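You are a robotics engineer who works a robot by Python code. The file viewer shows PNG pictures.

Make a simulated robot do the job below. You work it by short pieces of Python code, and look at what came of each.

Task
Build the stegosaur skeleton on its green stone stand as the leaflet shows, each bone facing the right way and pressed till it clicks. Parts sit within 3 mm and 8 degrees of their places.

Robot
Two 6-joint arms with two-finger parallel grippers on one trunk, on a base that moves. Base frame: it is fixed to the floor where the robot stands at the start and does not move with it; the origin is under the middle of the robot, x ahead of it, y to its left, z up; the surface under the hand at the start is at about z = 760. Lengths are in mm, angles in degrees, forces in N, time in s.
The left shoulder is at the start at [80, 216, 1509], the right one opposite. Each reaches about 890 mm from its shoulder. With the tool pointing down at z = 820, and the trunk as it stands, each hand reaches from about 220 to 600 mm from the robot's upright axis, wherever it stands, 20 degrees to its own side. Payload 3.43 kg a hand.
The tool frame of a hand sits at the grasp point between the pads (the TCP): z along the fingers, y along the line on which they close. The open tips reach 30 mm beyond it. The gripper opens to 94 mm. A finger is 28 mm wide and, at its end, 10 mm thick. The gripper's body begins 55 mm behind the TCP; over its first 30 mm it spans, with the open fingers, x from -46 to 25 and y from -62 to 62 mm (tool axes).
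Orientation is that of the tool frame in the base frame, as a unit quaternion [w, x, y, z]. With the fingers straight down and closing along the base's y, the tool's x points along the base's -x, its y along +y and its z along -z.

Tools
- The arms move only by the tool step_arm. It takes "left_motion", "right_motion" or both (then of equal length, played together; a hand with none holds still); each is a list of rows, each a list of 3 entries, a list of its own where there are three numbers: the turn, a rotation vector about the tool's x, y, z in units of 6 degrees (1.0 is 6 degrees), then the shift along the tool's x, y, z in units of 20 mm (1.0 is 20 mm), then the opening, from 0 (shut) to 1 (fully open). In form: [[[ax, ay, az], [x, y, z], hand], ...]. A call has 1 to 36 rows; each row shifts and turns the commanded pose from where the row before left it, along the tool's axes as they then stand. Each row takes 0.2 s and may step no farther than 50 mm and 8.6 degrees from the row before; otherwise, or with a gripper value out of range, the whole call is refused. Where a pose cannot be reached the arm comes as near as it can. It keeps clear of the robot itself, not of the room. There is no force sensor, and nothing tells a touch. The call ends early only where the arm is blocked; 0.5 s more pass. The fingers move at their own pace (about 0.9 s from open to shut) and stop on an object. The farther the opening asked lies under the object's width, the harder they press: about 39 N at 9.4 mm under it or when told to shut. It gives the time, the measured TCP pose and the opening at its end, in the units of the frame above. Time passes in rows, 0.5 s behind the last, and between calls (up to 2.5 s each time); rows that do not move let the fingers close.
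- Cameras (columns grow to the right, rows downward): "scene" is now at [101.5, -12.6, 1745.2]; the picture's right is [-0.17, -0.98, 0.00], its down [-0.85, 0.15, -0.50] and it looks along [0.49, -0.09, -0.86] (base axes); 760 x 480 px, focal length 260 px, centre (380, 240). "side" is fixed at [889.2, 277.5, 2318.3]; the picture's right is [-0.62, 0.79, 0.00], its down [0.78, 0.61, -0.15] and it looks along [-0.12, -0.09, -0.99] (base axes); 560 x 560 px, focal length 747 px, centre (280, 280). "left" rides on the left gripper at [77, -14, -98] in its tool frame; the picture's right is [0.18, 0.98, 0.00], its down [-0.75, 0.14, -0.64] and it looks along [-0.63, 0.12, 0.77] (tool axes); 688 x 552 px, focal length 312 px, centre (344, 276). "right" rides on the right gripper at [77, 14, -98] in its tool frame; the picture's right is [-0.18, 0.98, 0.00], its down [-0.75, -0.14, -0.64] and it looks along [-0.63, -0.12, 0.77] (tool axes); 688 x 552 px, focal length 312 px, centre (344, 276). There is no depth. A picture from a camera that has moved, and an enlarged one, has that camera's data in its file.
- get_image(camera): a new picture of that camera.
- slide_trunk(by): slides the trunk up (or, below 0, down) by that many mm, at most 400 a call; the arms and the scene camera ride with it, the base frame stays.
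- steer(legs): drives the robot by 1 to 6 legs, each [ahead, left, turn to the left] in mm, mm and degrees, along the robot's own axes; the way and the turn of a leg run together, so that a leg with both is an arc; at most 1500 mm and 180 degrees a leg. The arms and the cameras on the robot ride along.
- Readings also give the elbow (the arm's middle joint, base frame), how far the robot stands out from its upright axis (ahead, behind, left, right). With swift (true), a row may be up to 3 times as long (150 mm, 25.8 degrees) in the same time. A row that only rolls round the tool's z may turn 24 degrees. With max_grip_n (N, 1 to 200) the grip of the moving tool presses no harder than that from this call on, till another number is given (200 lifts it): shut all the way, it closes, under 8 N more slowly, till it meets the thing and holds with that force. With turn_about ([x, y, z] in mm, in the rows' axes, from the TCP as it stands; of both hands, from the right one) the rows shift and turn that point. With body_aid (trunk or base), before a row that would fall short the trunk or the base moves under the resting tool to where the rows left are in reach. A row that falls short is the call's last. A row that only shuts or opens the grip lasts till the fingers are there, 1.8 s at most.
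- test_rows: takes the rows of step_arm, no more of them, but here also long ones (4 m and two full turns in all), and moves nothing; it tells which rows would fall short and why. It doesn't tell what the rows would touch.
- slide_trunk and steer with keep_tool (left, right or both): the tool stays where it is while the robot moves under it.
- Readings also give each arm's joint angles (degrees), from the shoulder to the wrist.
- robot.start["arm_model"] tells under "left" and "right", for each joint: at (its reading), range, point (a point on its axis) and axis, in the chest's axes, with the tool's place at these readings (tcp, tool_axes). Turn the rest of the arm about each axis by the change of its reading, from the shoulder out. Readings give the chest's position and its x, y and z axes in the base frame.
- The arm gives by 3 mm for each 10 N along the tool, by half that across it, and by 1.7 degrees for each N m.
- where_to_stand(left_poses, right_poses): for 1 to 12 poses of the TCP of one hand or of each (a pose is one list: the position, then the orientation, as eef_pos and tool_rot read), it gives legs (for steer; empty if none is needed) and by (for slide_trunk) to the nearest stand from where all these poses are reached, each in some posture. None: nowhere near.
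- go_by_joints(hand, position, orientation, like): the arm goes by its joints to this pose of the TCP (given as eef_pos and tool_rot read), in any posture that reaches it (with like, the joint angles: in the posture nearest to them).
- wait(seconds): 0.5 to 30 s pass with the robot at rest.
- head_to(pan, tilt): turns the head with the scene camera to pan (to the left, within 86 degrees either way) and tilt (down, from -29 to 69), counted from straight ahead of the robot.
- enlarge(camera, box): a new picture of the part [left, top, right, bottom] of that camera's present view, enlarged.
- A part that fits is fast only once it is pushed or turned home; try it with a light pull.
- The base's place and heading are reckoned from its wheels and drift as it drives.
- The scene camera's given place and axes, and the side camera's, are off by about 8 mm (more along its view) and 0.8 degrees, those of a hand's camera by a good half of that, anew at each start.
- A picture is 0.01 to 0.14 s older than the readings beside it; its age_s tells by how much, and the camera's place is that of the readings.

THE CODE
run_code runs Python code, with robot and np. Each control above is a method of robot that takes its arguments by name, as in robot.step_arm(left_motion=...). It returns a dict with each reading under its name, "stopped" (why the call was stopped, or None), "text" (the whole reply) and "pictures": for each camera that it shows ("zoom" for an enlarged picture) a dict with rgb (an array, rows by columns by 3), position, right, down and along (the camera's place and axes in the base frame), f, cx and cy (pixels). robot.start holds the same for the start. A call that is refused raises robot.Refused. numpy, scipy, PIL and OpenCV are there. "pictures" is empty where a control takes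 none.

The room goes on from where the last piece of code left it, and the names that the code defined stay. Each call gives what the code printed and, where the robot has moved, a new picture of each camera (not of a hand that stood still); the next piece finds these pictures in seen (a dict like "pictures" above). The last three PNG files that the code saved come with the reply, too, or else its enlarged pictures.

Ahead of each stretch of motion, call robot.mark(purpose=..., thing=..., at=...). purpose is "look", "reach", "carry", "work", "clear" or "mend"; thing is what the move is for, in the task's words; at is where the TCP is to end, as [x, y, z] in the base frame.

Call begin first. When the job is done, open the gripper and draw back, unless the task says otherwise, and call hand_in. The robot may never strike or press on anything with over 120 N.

Request:
begin()

```text
The code runs in /workdir/runs/start0.
clock: 0.0
left_eef_pos: [574.9, 277.5, 1096.0]
left_tool_rot: [0.0, 0.0, 1.0, -0.001]
left_gripper_width: 93.8
left_joint angles: [7.1, 26.6, 0.0, 88.6, 0.0, -115.2, -7.1]
left_elbow: [274.4, 238.5, 1198.6]
right_eef_pos: [603.7, -237.5, 1116.1]
right_tool_rot: [0.0, 0.0, 1.0, 0.001]
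right_gripper_width: 93.8
right_joint angles: [2.4, 31.3, 0.0, 84.0, 0.0, -115.2, -2.4]
right_elbow: [298.3, -222.0, 1216.6]
trunk travel left (down, up): [-840.0, 0.0]
robot x, y, heading: [2.5, -1.7, 0.3]
stands out: [649.0, 332.0, 339.0, 304.0]
chest position: [0.5, -0.2, 1508.5]
chest axes: [[1.0, 0.0, -0.0003], [0.0, 1.0, 0.0], [0.0003, 0.0, 1.0]]
head pan, tilt: [-10.1, 59.8]
at 0 s; pictures: scene, right, left, side
```

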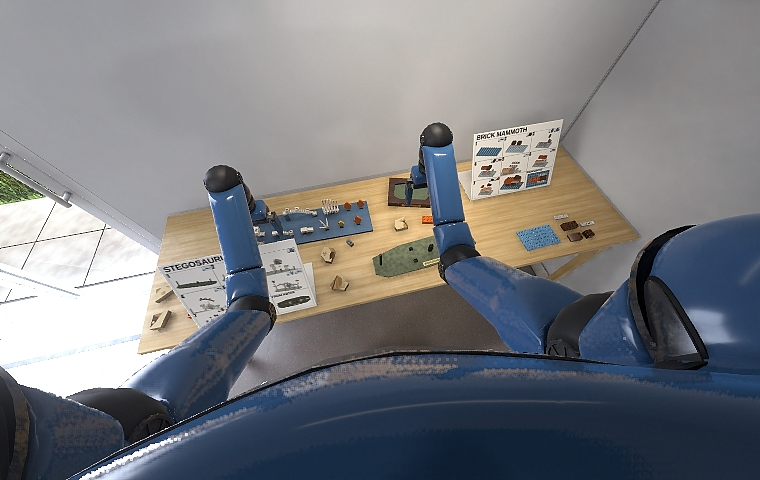

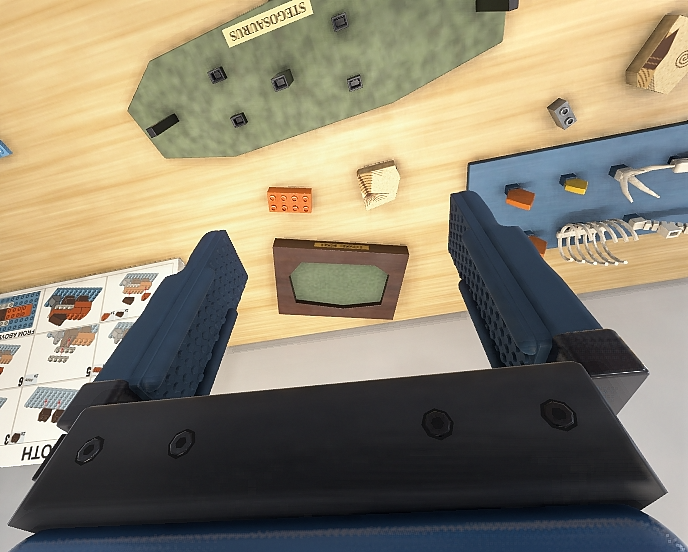

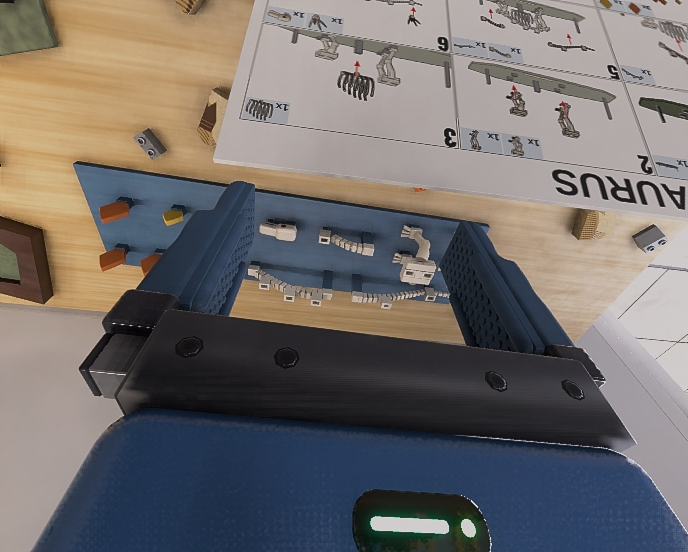

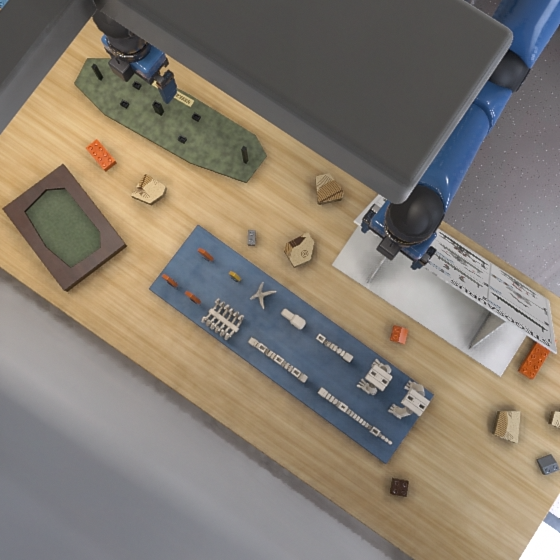

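```python
print(robot.start.keys())
print(robot.start['arm_model'])
for k,v in robot.start['pictures'].items():
    print(k, {a:(b if a!='rgb' else b.shape) for a,b in v.items()})
r=robot.enlarge(camera='scene', box=[150,230,330,340])
r=robot.enlarge(camera='side', box=[140,210,300,370])
r=robot.enlarge(camera='side', box=[280,310,440,470])
```

```text
dict_keys(['stopped', 'text', 'clock', 'left_eef_pos', 'left_tool_rot', 'left_gripper_width', 'left_joint angles', 'left_elbow', 'right_eef_pos', 'right_tool_rot', 'right_gripper_width', 'right_joint angles', 'right_elbow', 'trunk travel left (down, up)', 'robot x, y, heading', 'stands out', 'chest position', 'chest axes', 'head pan, tilt', 'pictures', 'arm_model'])
{'left': {'at': [7.09, 26.56, 0.0, 88.58, 0.0, -115.15, -7.09], 'range': [[-107.0, 107.0], [-66.0, 124.0], [0.0, 0.0], [2.0, 147.0], [-164.0, 164.0], [-115.0, 115.0], [-172.0, 172.0]], 'point': [[79.5, 215.6, 102.1], [79.6, 215.6, 0.2], [127.8, 221.6, -97.0], [273.3, 239.7, -307.3], [380.2, 253.0, -297.6], [574.2, 277.2, -205.8], [574.2, 277.2, -275.8]], 'axis': [[-0.0003, 0.0, 1.0], [0.1235, -0.9923, 0.0], [0.0, 0.0, 0.0], [0.1235, -0.9923, 0.0], [-0.8981, -0.1118, -0.4252], [0.1235, -0.9923, 0.0], [-0.0002, 0.0, 1.0]], 'slides': [False, False, False, False, False, False, False], 'tcp': [574.2, 277.2, -410.8], 'tool_axes': [[-1.0, 0.0, -0.0002], [0.0, 1.0, 0.0], [0.0002, 0.0, -1.0]]}, 'right': {'at': [2.38, 31.32, 0.0, 84.0, 0.03, -115.16, -2.36], 'range': [[-107.0, 107.0], [-66.0, 124.0], [0.0, 0.0], [2.0, 147.0], [-164.0, 164.0], [-115.0, 115.0], [-172.0, 172.0]], 'point': [[79.5, -215.6, 102.1], [79.6, -215.6, 0.2], [136.1, -218.0, -92.6], [299.5, -224.8, -290.1], [407.1, -229.2, -280.1], [602.1, -237.3, -187.7], [602.3, -237.3, -257.7]], 'axis': [[0.0003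, 0.0, -1.0], [-0.0415, -0.9991, 0.0], [0.0, 0.0, 0.0], [-0.0415, -0.9991, 0.0], [0.9031, -0.0375, 0.4279], [-0.0413, -0.9991, -0.0004], [0.003, 0.0003, -1.0]], 'slides': [False, False, False, False, False, False, False], 'tcp': [602.7, -237.3, -392.7], 'tool_axes': [[-1.0, 0.0001, -0.003], [0.0001, 1.0, 0.0003], [0.003, 0.0003, -1.0]]}}
scene {'position': array([ 101.5,  -12.6, 1745.2]), 'right': array([-1.747e-01, -9.846e-01,  1.000e-04]), 'down': array([-0.8513,  0.151 , -0.5025]), 'along': array([ 0.4947, -0.0878, -0.8646]), 'f': 259.6, 'cx': 380.0, 'cy': 240.0, 'age_s': 0.02, 'rgb': (480, 760, 3)}
right {'position': array([ 525.4, -222.2, 1212.6]), 'right': array([1.833e-01, 9.831e-01, 2.000e-04]), 'down': array([ 0.7534, -0.1406,  0.6423]), 'along': array([ 0.6315, -0.1175, -0.7663]), 'f': 311.5, 'cx': 344.0, 'cy': 276.0, 'age_s': 0.021, 'rgb': (552, 688, 3)}
left {'position': array([ 496.9,  262.7, 1194.4]), 'right': array([-1.846e-01,  9.828e-01,  6.000e-04]), 'down': array([0.7537, 0.1411, 0.6418]), 'along': array([ 0.6307,  0.1189, -0.7669]), 'f': 311.5, 'cx': 344.0, 'cy': 276.0, 'age_s': 0.035, 'rgb': (552, 688, 3)}
side {'position': array([ 889.2,  277.5, 2318.3]), 'right': array([-0.6158,  0.7879,  0.    ]), 'down': array([ 0.7787,  0.6087, -0.1519]), 'along': array([-0.1197, -0.0935, -0.9884]), 'f': 747.0, 'cx': 280.0, 'cy': 280.0, 'age_s': 0.027, 'rgb': (560, 560, 3)}
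at 0 s; pictures: 002_zoom.png, 003_zoom.png, 004_zoom.png
```

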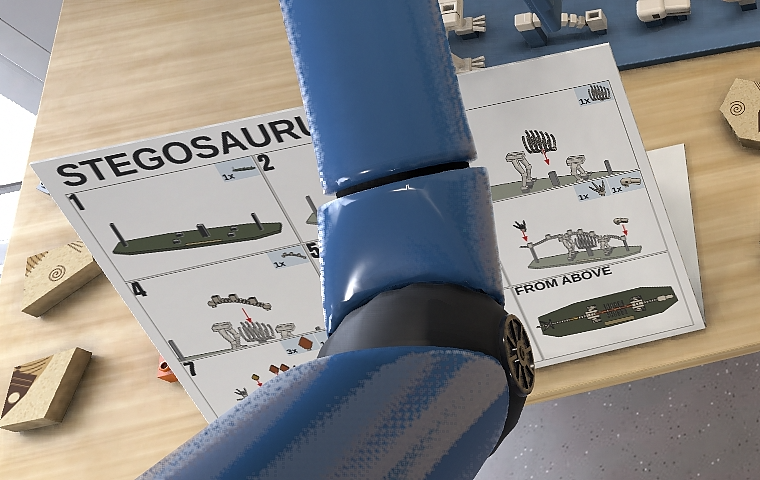

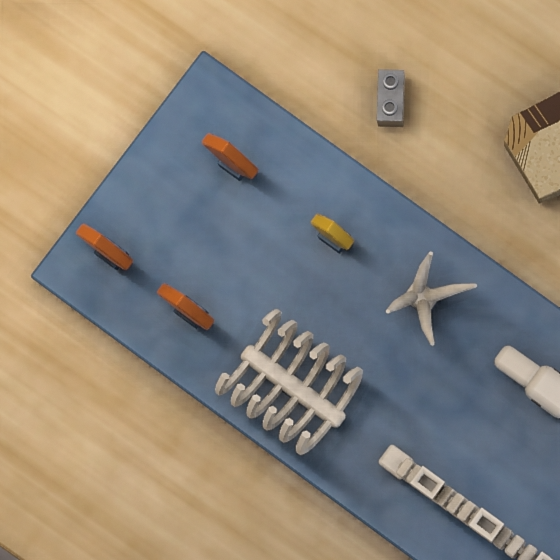

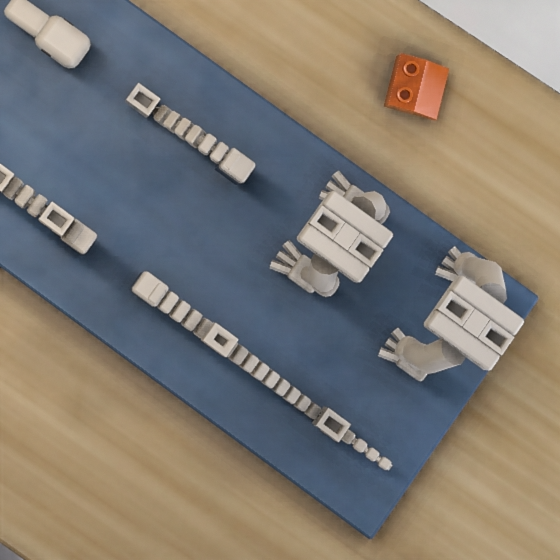

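```python
from PIL import Image
import cv2
def save(img,name,rot=0,scale=1):
    im=Image.fromarray(np.ascontiguousarray(img).astype(np.uint8))
    if rot: im=im.rotate(rot,expand=True,resample=Image.BICUBIC)
    if scale!=1: im=im.resize((int(im.width*scale),int(im.height*scale)),Image.LANCZOS)
    im.save(name)
r=robot.enlarge(camera='scene', box=[250,240,330,320]); print(r['pictures']['zoom']['rgb'].shape); save(r['pictures']['zoom']['rgb'],'a.png',scale=1.6)
r=robot.enlarge(camera='left', box=[230,0,470,170]); save(r['pictures']['zoom']['rgb'],'b.png',180,1.5)
r=robot.enlarge(camera='left', box=[448,0,688,170]); save(r['pictures']['zoom']['rgb'],'c.png',180,1.5)
```

```text
(480, 760, 3)
at 0 s; pictures: a.png, b.png, c.png
```

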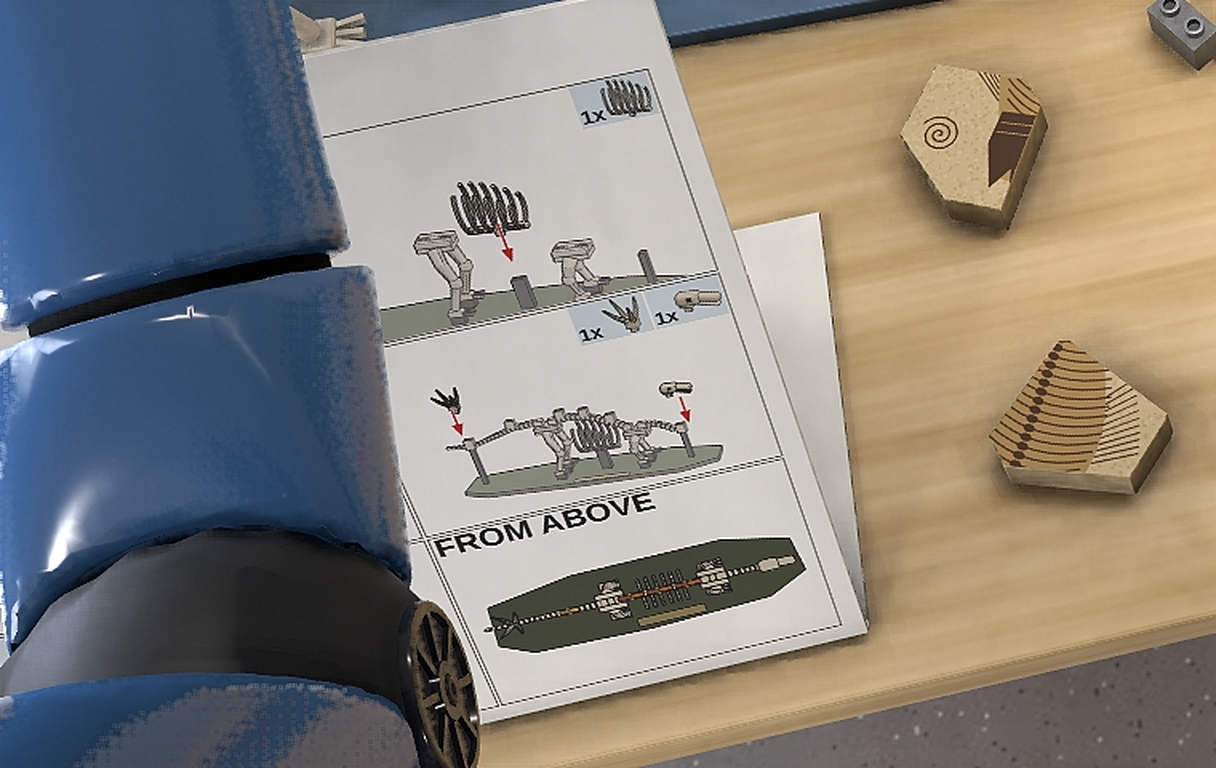

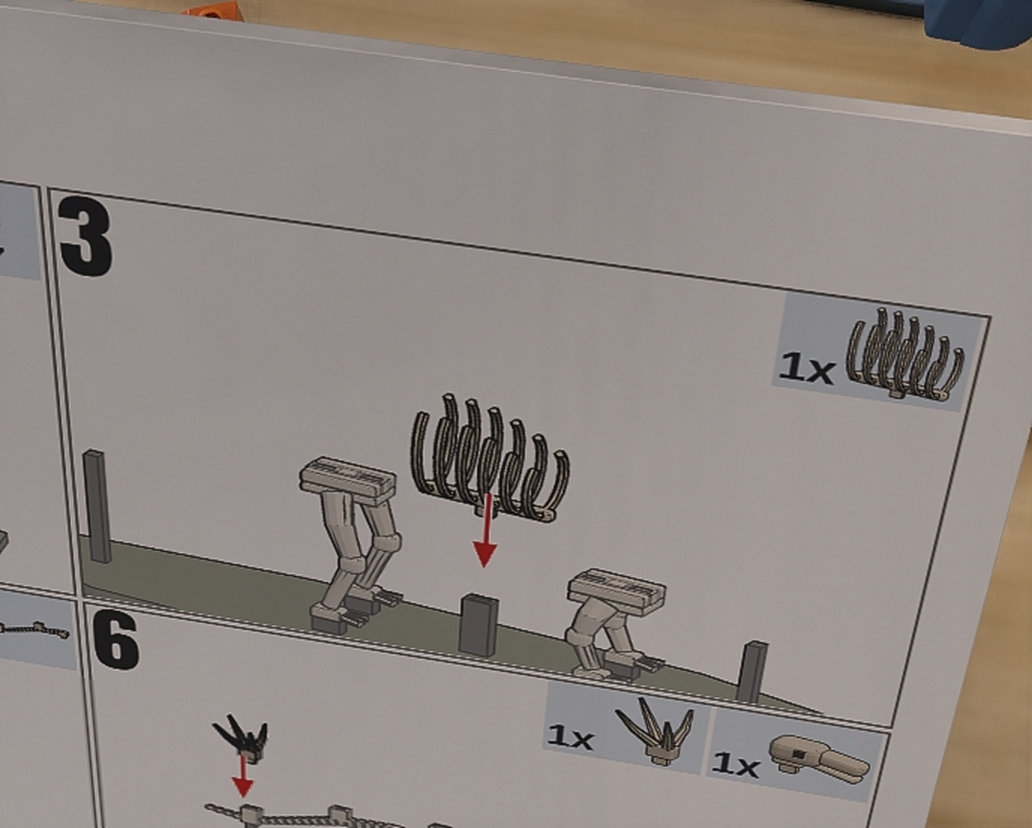

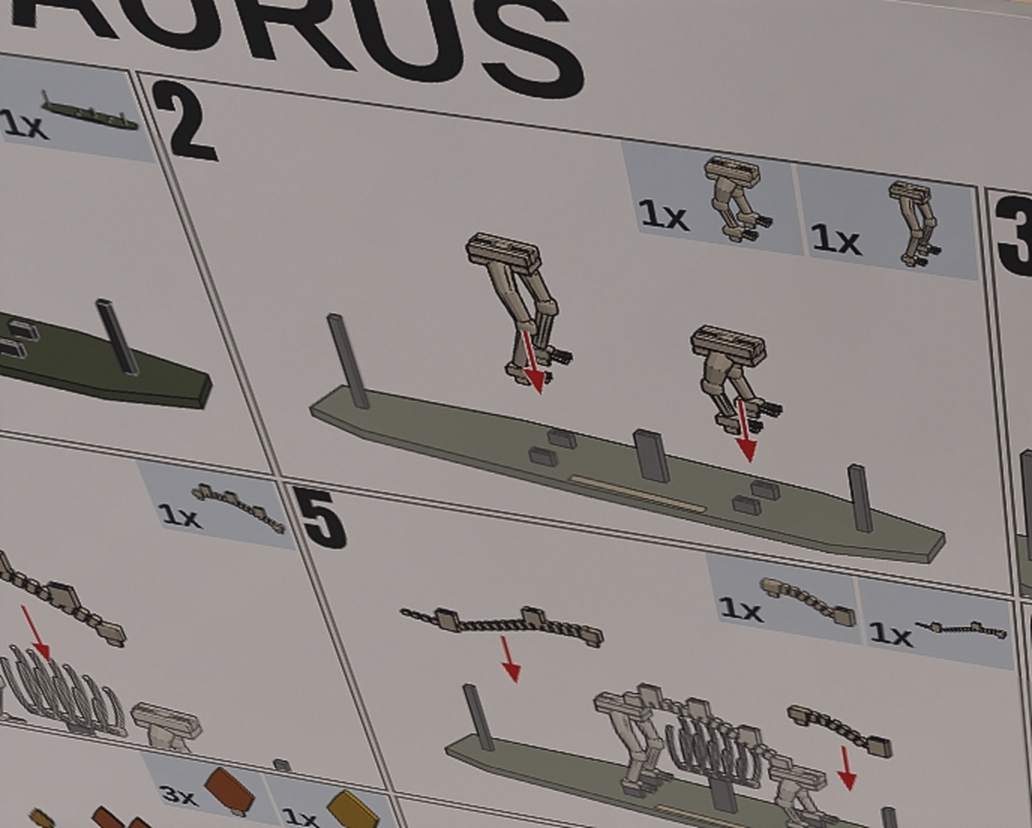

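```python
r=robot.enlarge(camera='side', box=[420,220,560,360]); save(r['pictures']['zoom']['rgb'],'a.png',rot=180+33,scale=1.6)
r=robot.enlarge(camera='side', box=[65,20,275,230]); save(r['pictures']['zoom']['rgb'],'b.png',scale=1.8)
r=robot.enlarge(camera='right', box=[110,0,530,200]); save(r['pictures']['zoom']['rgb'],'c.png',180,1.8)
```

```text
at 0 s; pictures: a.png, b.png, c.png
```

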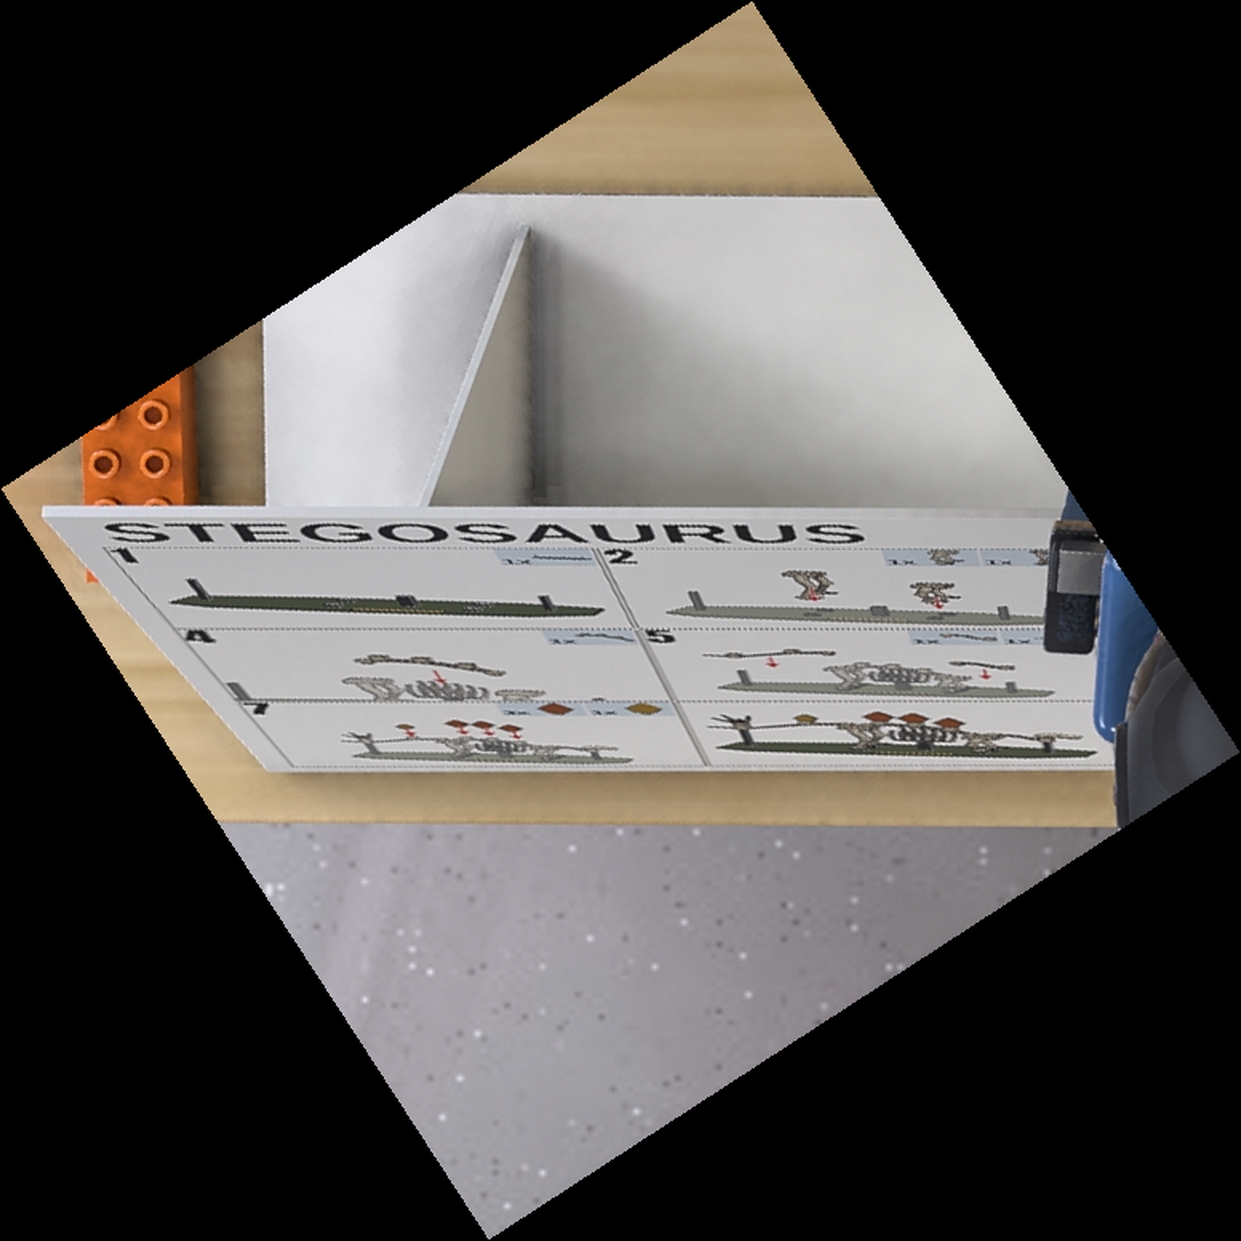

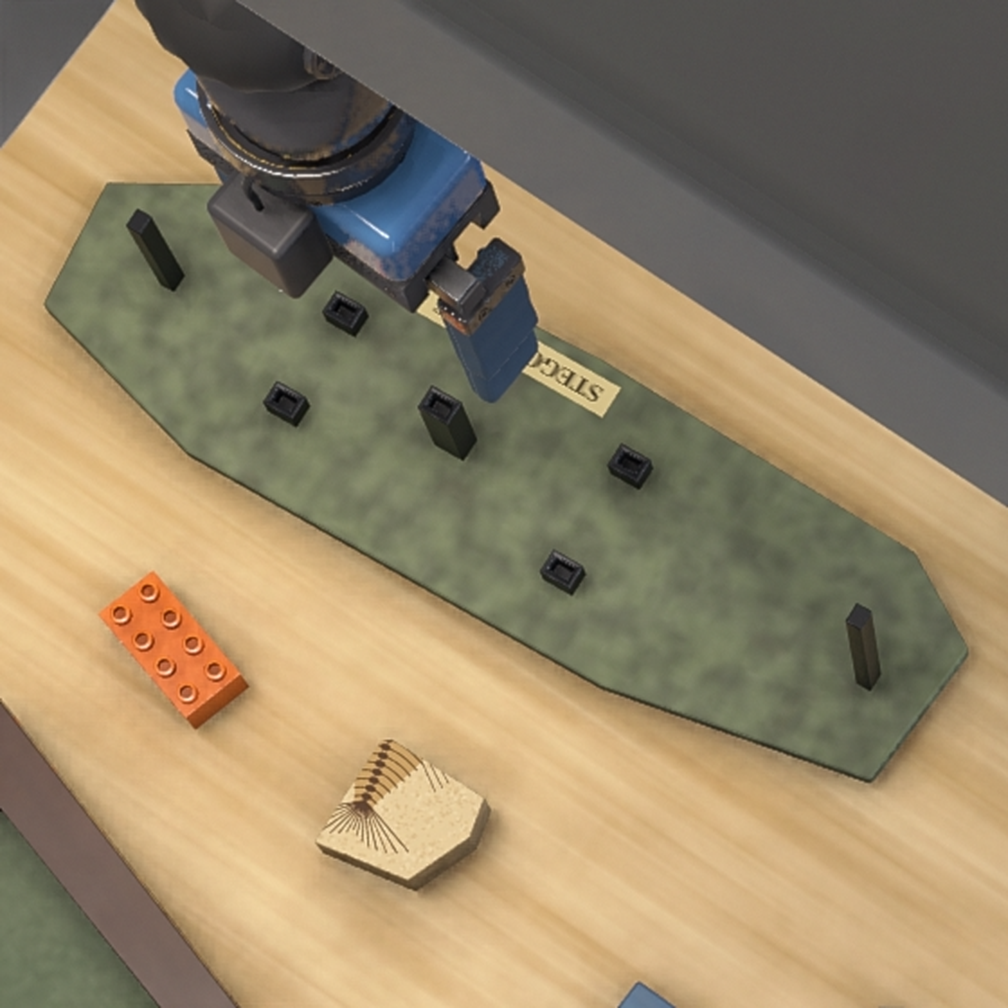

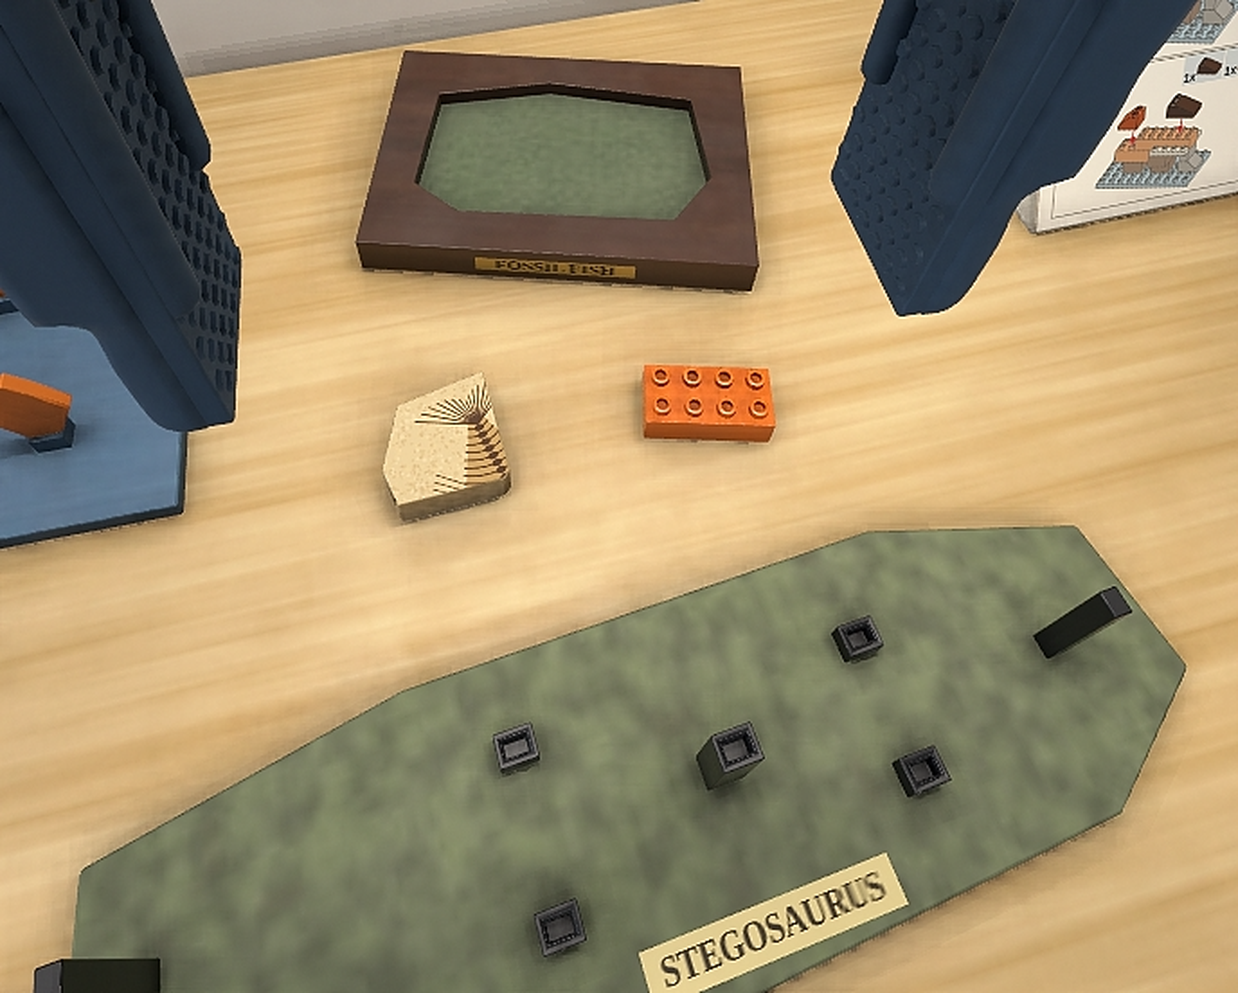

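```python
import pickle,os
from scipy.spatial.transform import Rotation as Rot
def ray(c,u,v):
    d=np.array(c['along'])+np.array(c['right'])*(u-c['cx'])/c['f']+np.array(c['down'])*(v-c['cy'])/c['f']
    return np.array(c['position'],float),d/np.linalg.norm(d)
def onz(c,u,v,z):
    o,d=ray(c,u,v); return o+d*(z-o[2])/d[2]
def proj(c,P):
    P=np.atleast_2d(P)-c['position']
    z=P@c['along']; return np.stack([c['cx']+c['f']*(P@c['right'])/z,c['cy']+c['f']*(P@c['down'])/z],1)
def tri(obs):
    A=np.zeros((3,3));b=np.zeros(3)
    for c,u,v in obs:
        o,d=ray(c,u,v);M=np.eye(3)-np.outer(d,d);A+=M;b+=M@o
    P=np.linalg.solve(A,b)
    return P,[float(np.linalg.norm(np.cross(P-ray(c,u,v)[0],ray(c,u,v)[1]))) for c,u,v in obs]
S0=robot.start['pictures']
np.set_printoptions(precision=2,suppress=True,linewidth=160)
c=S0['side']
for n,(u,v) in dict(tray1=(198,225),tray2=(149,289),tray3=(387,463),tray4=(433,395),hind=(416,398),fore=(378,376),ribs=(223,320),skull=(293,319),neck=(334,348),back=(278,360),tail=(355,417),spk=(262,296),yel=(235,276),o1=(206,255),o2=(170,281),o3=(193,297),standc=(158,112),post_t=(246,162),post_n=(101,79),leafb1=(332,266),leafb2=(501,374)).items():
    print(n,onz(c,u,v,765))
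z=robot.enlarge(camera='side', box=[65,20,275,230])['pictures']['zoom']; print({a:(b if a!='rgb' else b.shape) for a,b in z.items()})
z=robot.enlarge(camera='side', box=[100,100,150,150])['pictures']['zoom']; print({a:(b if a!='rgb' else b.shape) for a,b in z.items()})
z=robot.enlarge(camera='right', box=[100,100,200,150])['pictures']['zoom']; print({a:(b if a!='rgb' else b.shape) for a,b in z.items()})
z=robot.enlarge(camera='scene', box=[250,185,385,260])['pictures']['zoom']; print({a:(b if a!='rgb' else b.shape) for a,b in z.items()})
save(z['rgb'],'a.png',scale=1.6)
z=robot.enlarge(camera='left', box=[240,200,480,330])['pictures']['zoom']
save(z['rgb'],'b.png',180,scale=1.8)
z=robot.enlarge(camera='right', box=[480,130,688,290])['pictures']['zoom']
save(z['rgb'],'c.png',180,scale=1.8)
```

```text
tray1 [715.25 -79.83 765.  ]
tray2 [885.55 -74.4  765.  ]
tray3 [863.24 532.66 765.  ]
tray4 [695.84 525.57 765.  ]
hind [722.26 501.66 765.  ]
fore [734.45 413.26 765.  ]
ribs [840.86  88.86 765.  ]
skull [749.26 202.65 765.  ]
neck [744.55 306.74 765.  ]
back [835.62 230.47 765.  ]
tail [830.03 426.13 765.  ]
spk [751.07 121.73 765.  ]
yel [752.72  50.66 765.  ]
o1 [755.31 -25.67 765.  ]
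o2 [845.24 -50.42 765.  ]
o3 [841.81   9.06 765.  ]
standc [ 572.99 -307.    765.  ]
post_t [543.43 -85.72 765.  ]
post_n [ 591.39 -453.78  765.  ]
leafb1 [609.98 198.6  765.  ]
leafb2 [574.85 610.81 765.  ]
{'position': array([ 889.2,  277.5, 2318.3]), 'right': array([-0.62,  0.79,  0.  ]), 'down': array([ 0.78,  0.61, -0.15]), 'along': array([-0.12, -0.09, -0.99]), 'f': 1992.1, 'cx': 573.3, 'cy': 693.3, 'age_s': 0.027, 'rgb': (560, 560, 3)}
{'position': array([ 889.2,  277.5, 2318.3]), 'right': array([-0.62,  0.79,  0.  ]), 'down': array([ 0.78,  0.61, -0.15]), 'along': array([-0.12, -0.09, -0.99]), 'f': 8366.7, 'cx': 2016.0, 'cy': 2016.0, 'age_s': 0.027, 'rgb': (560, 560, 3)}
{'position': array([ 525.4, -222.2, 1212.6]), 'right': array([0.18, 0.98, 0.  ]), 'down': array([ 0.75, -0.14,  0.64]), 'along': array([ 0.63, -0.12, -0.77]), 'f': 2143.4, 'cx': 1678.7, 'cy': 1314.9, 'age_s': 0.021, 'rgb': (552, 688, 3)}
{'position': array([ 101.5,  -12.6, 1745.2]), 'right': array([-0.17, -0.98,  0.  ]), 'down': array([-0.85,  0.15, -0.5 ]), 'along': array([ 0.49, -0.09, -0.86]), 'f': 1461.3, 'cx': 731.9, 'cy': 338.5, 'age_s': 0.02, 'rgb': (480, 760, 3)}
at 0 s; pictures: a.png, b.png, c.png
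```

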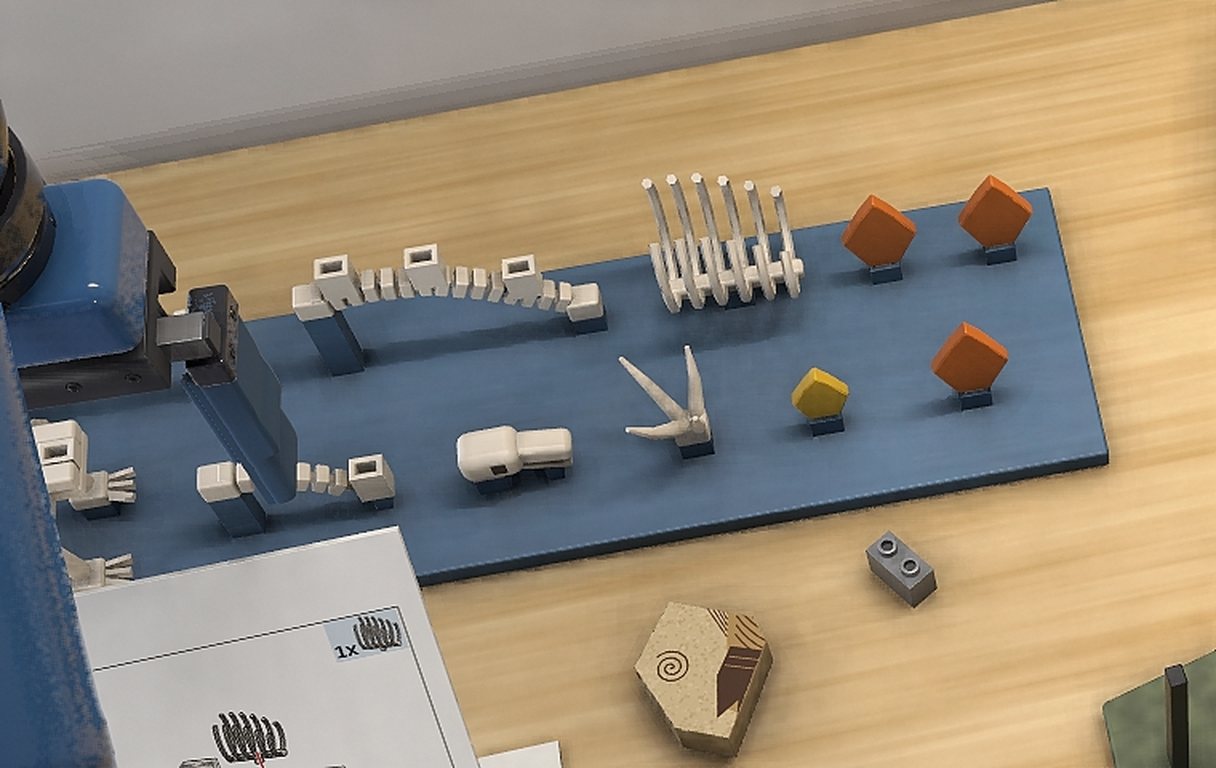

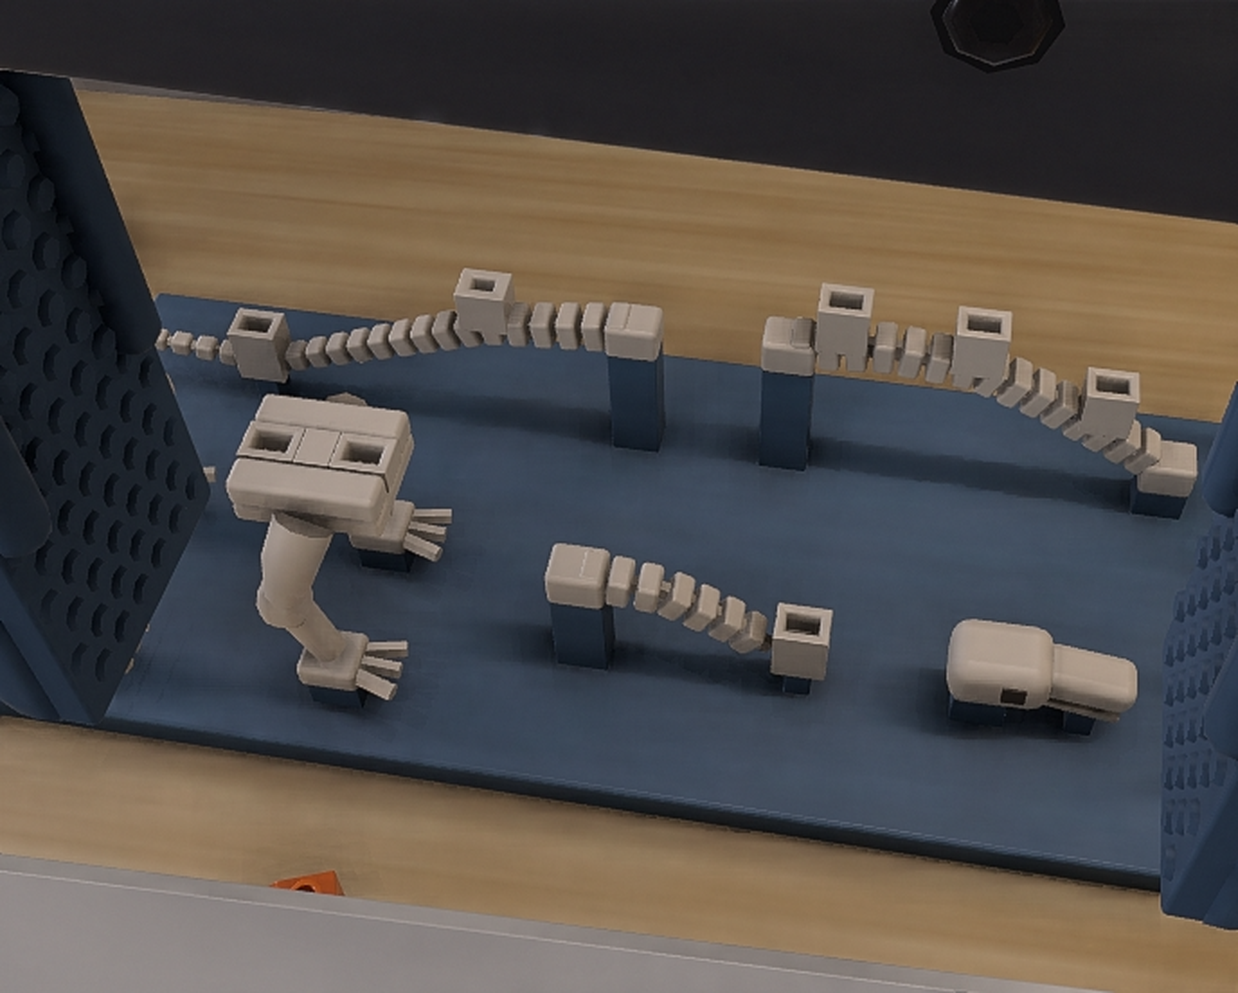

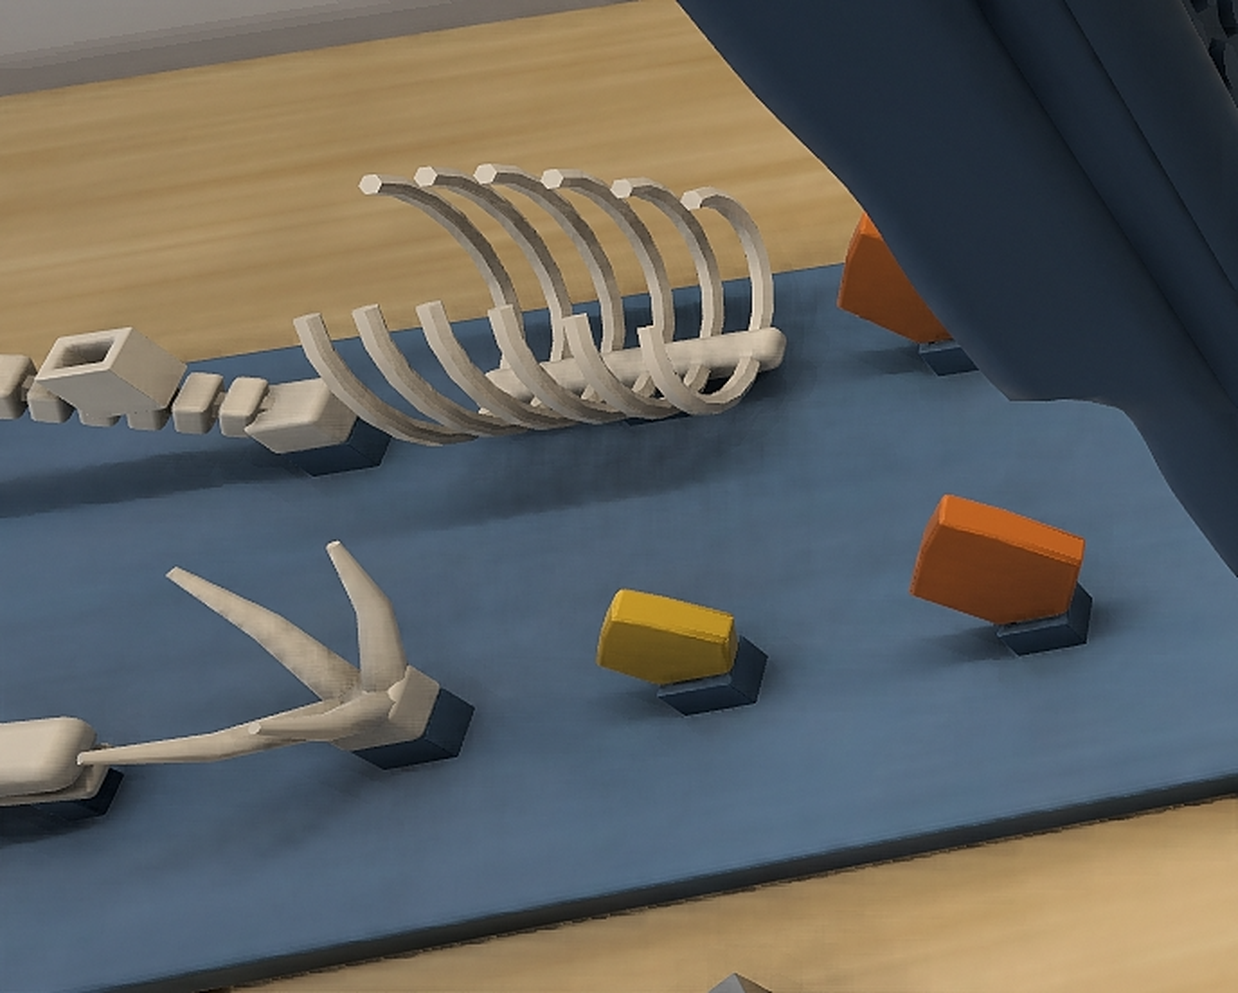

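```python
def zoom(cam,box):
    return robot.enlarge(camera=cam, box=[float(b) for b in box])['pictures']['zoom']
def mosaic(cam,box,k=6):
    # sharp picture of box at k x, with camera data
    W,H={'scene':(760,480),'side':(560,560),'left':(688,552),'right':(688,552)}[cam]
    tw,th=W/k,H/k
    x0,y0,x1,y1=box
    nx=int(np.ceil((x1-x0)/tw-1e-6));ny=int(np.ceil((y1-y0)/th-1e-6))
    x0=min(max(x0,0),W-nx*tw);y0=min(max(y0,0),H-ny*th)
    out=np.zeros((ny*H,nx*W,3),np.uint8);first=None;info=[]
    for j in range(ny):
        for i in range(nx):
            z=zoom(cam,[x0+i*tw,y0+j*th,x0+(i+1)*tw,y0+(j+1)*th])
            info.append((i,j,z['f'],z['cx']+i*W,z['cy']+j*H))
            if first is None: first=z
            out[j*H:(j+1)*H,i*W:(i+1)*W]=z['rgb']
    c={a:b for a,b in first.items() if a!='rgb'};c['rgb']=out;c['info']=info
    return c
import time
t=time.time()
m=mosaic('side',[140,210,440,480]); print(m['info'],time.time()-t)
print('leaflet top R',tri([(S0['scene'],294,238.5),(S0['left'],214.5,161)]))
print('leaflet top L',tri([(S0['scene'],157,267),(S0['side'],557,352)]))
for u,v in [(380,297),(280,324),(140,353),(638,238),(565,146),(168,215)]:
    print('table',onz(S0['scene'],u,v,760))
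print('leaflet bottom',onz(S0['scene'],316.5,305,760))
print(onz(S0['scene'],473,199,760),onz(S0['scene'],551,186,760))
save(m['rgb'],'a.png',scale=0.6)
```

```text
[(0, 0, 4483.8, 840.3, 420.2), (1, 0, 4479.0, 840.0, 420.0), (2, 0, 4483.8, 839.7, 420.2), (3, 0, 4483.8, 839.7, 420.2), (0, 1, 4479.0, 839.7, 420.3), (1, 1, 4479.0, 840.0, 420.3), (2, 1, 4479.0, 840.3, 420.3), (3, 1, 4479.0, 840.9, 420.3), (0, 2, 4483.8, 840.3, 419.5), (1, 2, 4479.0, 840.0, 420.6), (2, 2, 4483.8, 839.7, 419.5), (3, 2, 4483.8, 839.7, 419.5)] 11.017528533935547
leaflet top R (array([583.83, 194.24, 996.03]), [2.0683798354177867, 2.068379835417745])
leaflet top L (array([ 539.49,  605.46, 1020.13]), [5.8615129327104505, 5.861512932710099])
table [412.52 -67.82 760.  ]
table [376.31 313.81 760.  ]
table [361.25 795.07 760.  ]
table [  476.56 -1234.61   760.  ]
table [ 1080.75 -1230.99   760.  ]
table [969.7  834.33 760.  ]
leaflet bottom [424.06 177.24 760.  ]
[ 812.37 -595.26  760.  ] [  823.16 -1007.86   760.  ]
at 0 s; pictures: a.png
```

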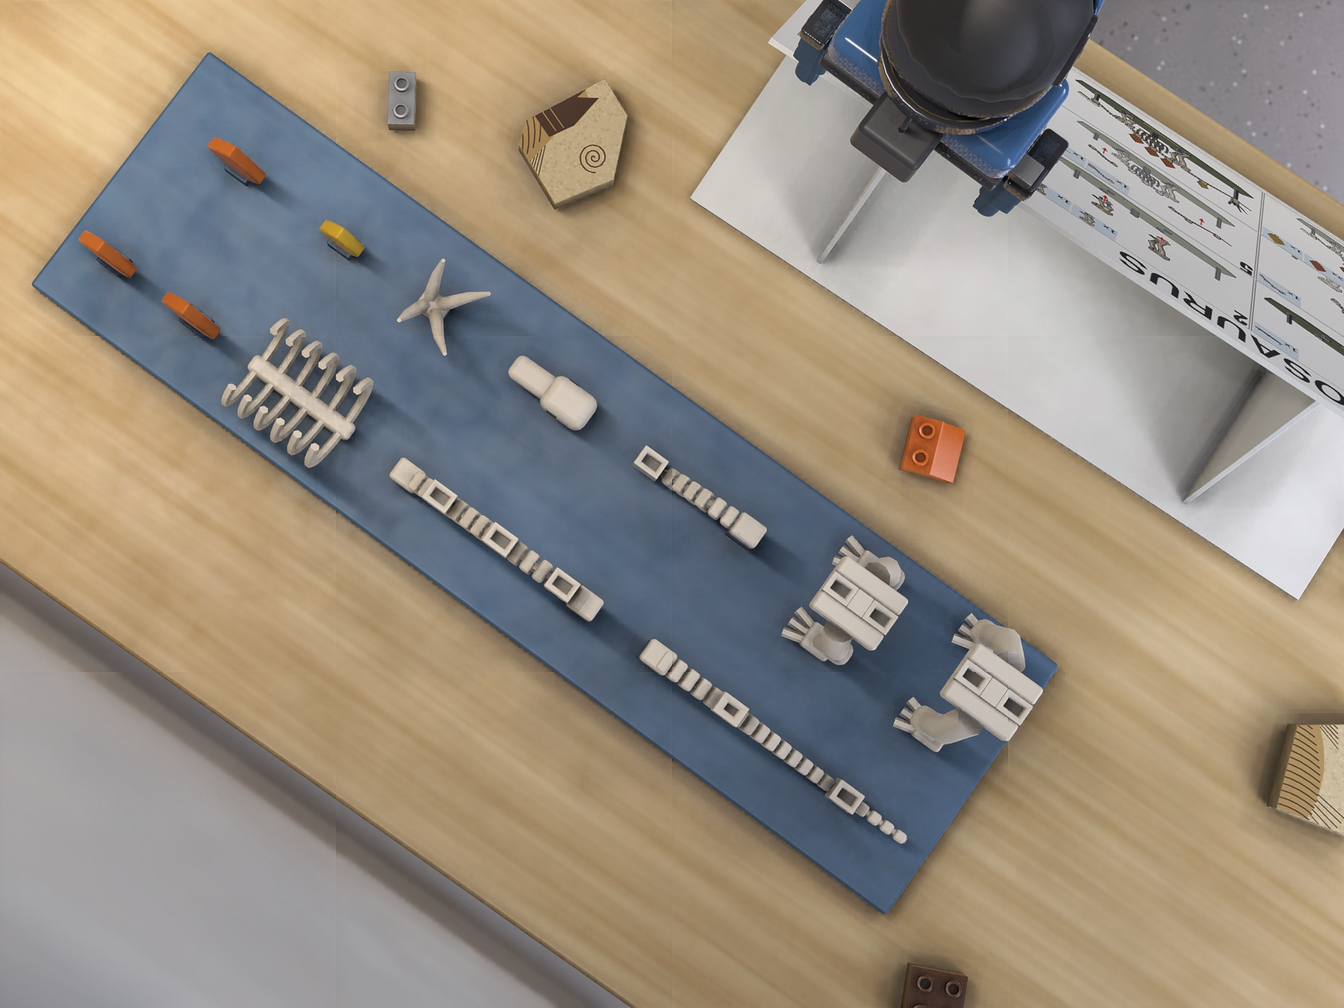

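```python
import datetime; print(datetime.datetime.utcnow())
SZ={'scene':(760,480),'side':(560,560),'left':(688,552),'right':(688,552)}
def mosaic(cam,box,k=6):
    W,H=SZ[cam]
    base=robot.get_image(camera=cam)['pictures'][cam]
    x0,y0,x1,y1=[int(round(b)) for b in box]
    x0=max(x0,0);y0=max(y0,0);x1=min(x1,W);y1=min(y1,H)
    tw,th=W/k,H/k
    nx=max(1,int(np.ceil((x1-x0-1)/(tw-2)-1e-6)));ny=max(1,int(np.ceil((y1-y0-1)/(th-2)-1e-6)))
    f=base['f']*k;cx=(base['cx']-x0)*k;cy=(base['cy']-y0)*k
    out=np.zeros(((y1-y0)*k,(x1-x0)*k,3),np.uint8)
    for j in range(ny):
        for i in range(nx):
            a=min(max(x0-0.5+i*(tw-2),0),W-tw);b=min(max(y0-0.5+j*(th-2),0),H-th)
            z=zoom(cam,[a,b,a+tw,b+th])
            s=f/z['f']
            M=np.array([[s,0,cx-s*z['cx']+0.5*s-0.5],[0,s,cy-s*z['cy']+0.5*s-0.5]])
            w=cv2.warpAffine(z['rgb'],M,out.shape[1::-1],flags=cv2.INTER_CUBIC,borderMode=cv2.BORDER_REPLICATE)
            mk=cv2.warpAffine(np.ones((H,W),np.uint8),M,out.shape[1::-1],flags=cv2.INTER_NEAREST)
            out[mk>0]=w[mk>0]
    c={a:np.array(base[a],float) for a in('position','right','down','along')}
    c.update(f=f,cx=cx,cy=cy,rgb=out,cam=cam,k=k,x0=x0,y0=y0)
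    return c
M0={}
M0['side_tray']=mosaic('side',[140,215,440,470])
M0['side_stand']=mosaic('side',[65,45,275,190])
M0['scene']=mosaic('scene',[245,190,445,285])
M0['right']=mosaic('right',[120,0,688,275],k=4)
M0['left']=mosaic('left',[0,0,500,320],k=4)
pickle.dump(M0,open('M0.pkl','wb'))
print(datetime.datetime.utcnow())
save(M0['scene']['rgb'],'a.png')
save(M0['right']['rgb'],'b.png',scale=0.6)
save(M0['left']['rgb'],'c.png',scale=0.6)
```

```text
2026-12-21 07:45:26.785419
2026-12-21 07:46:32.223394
at 0 s; pictures: a.png, b.png, c.png
```

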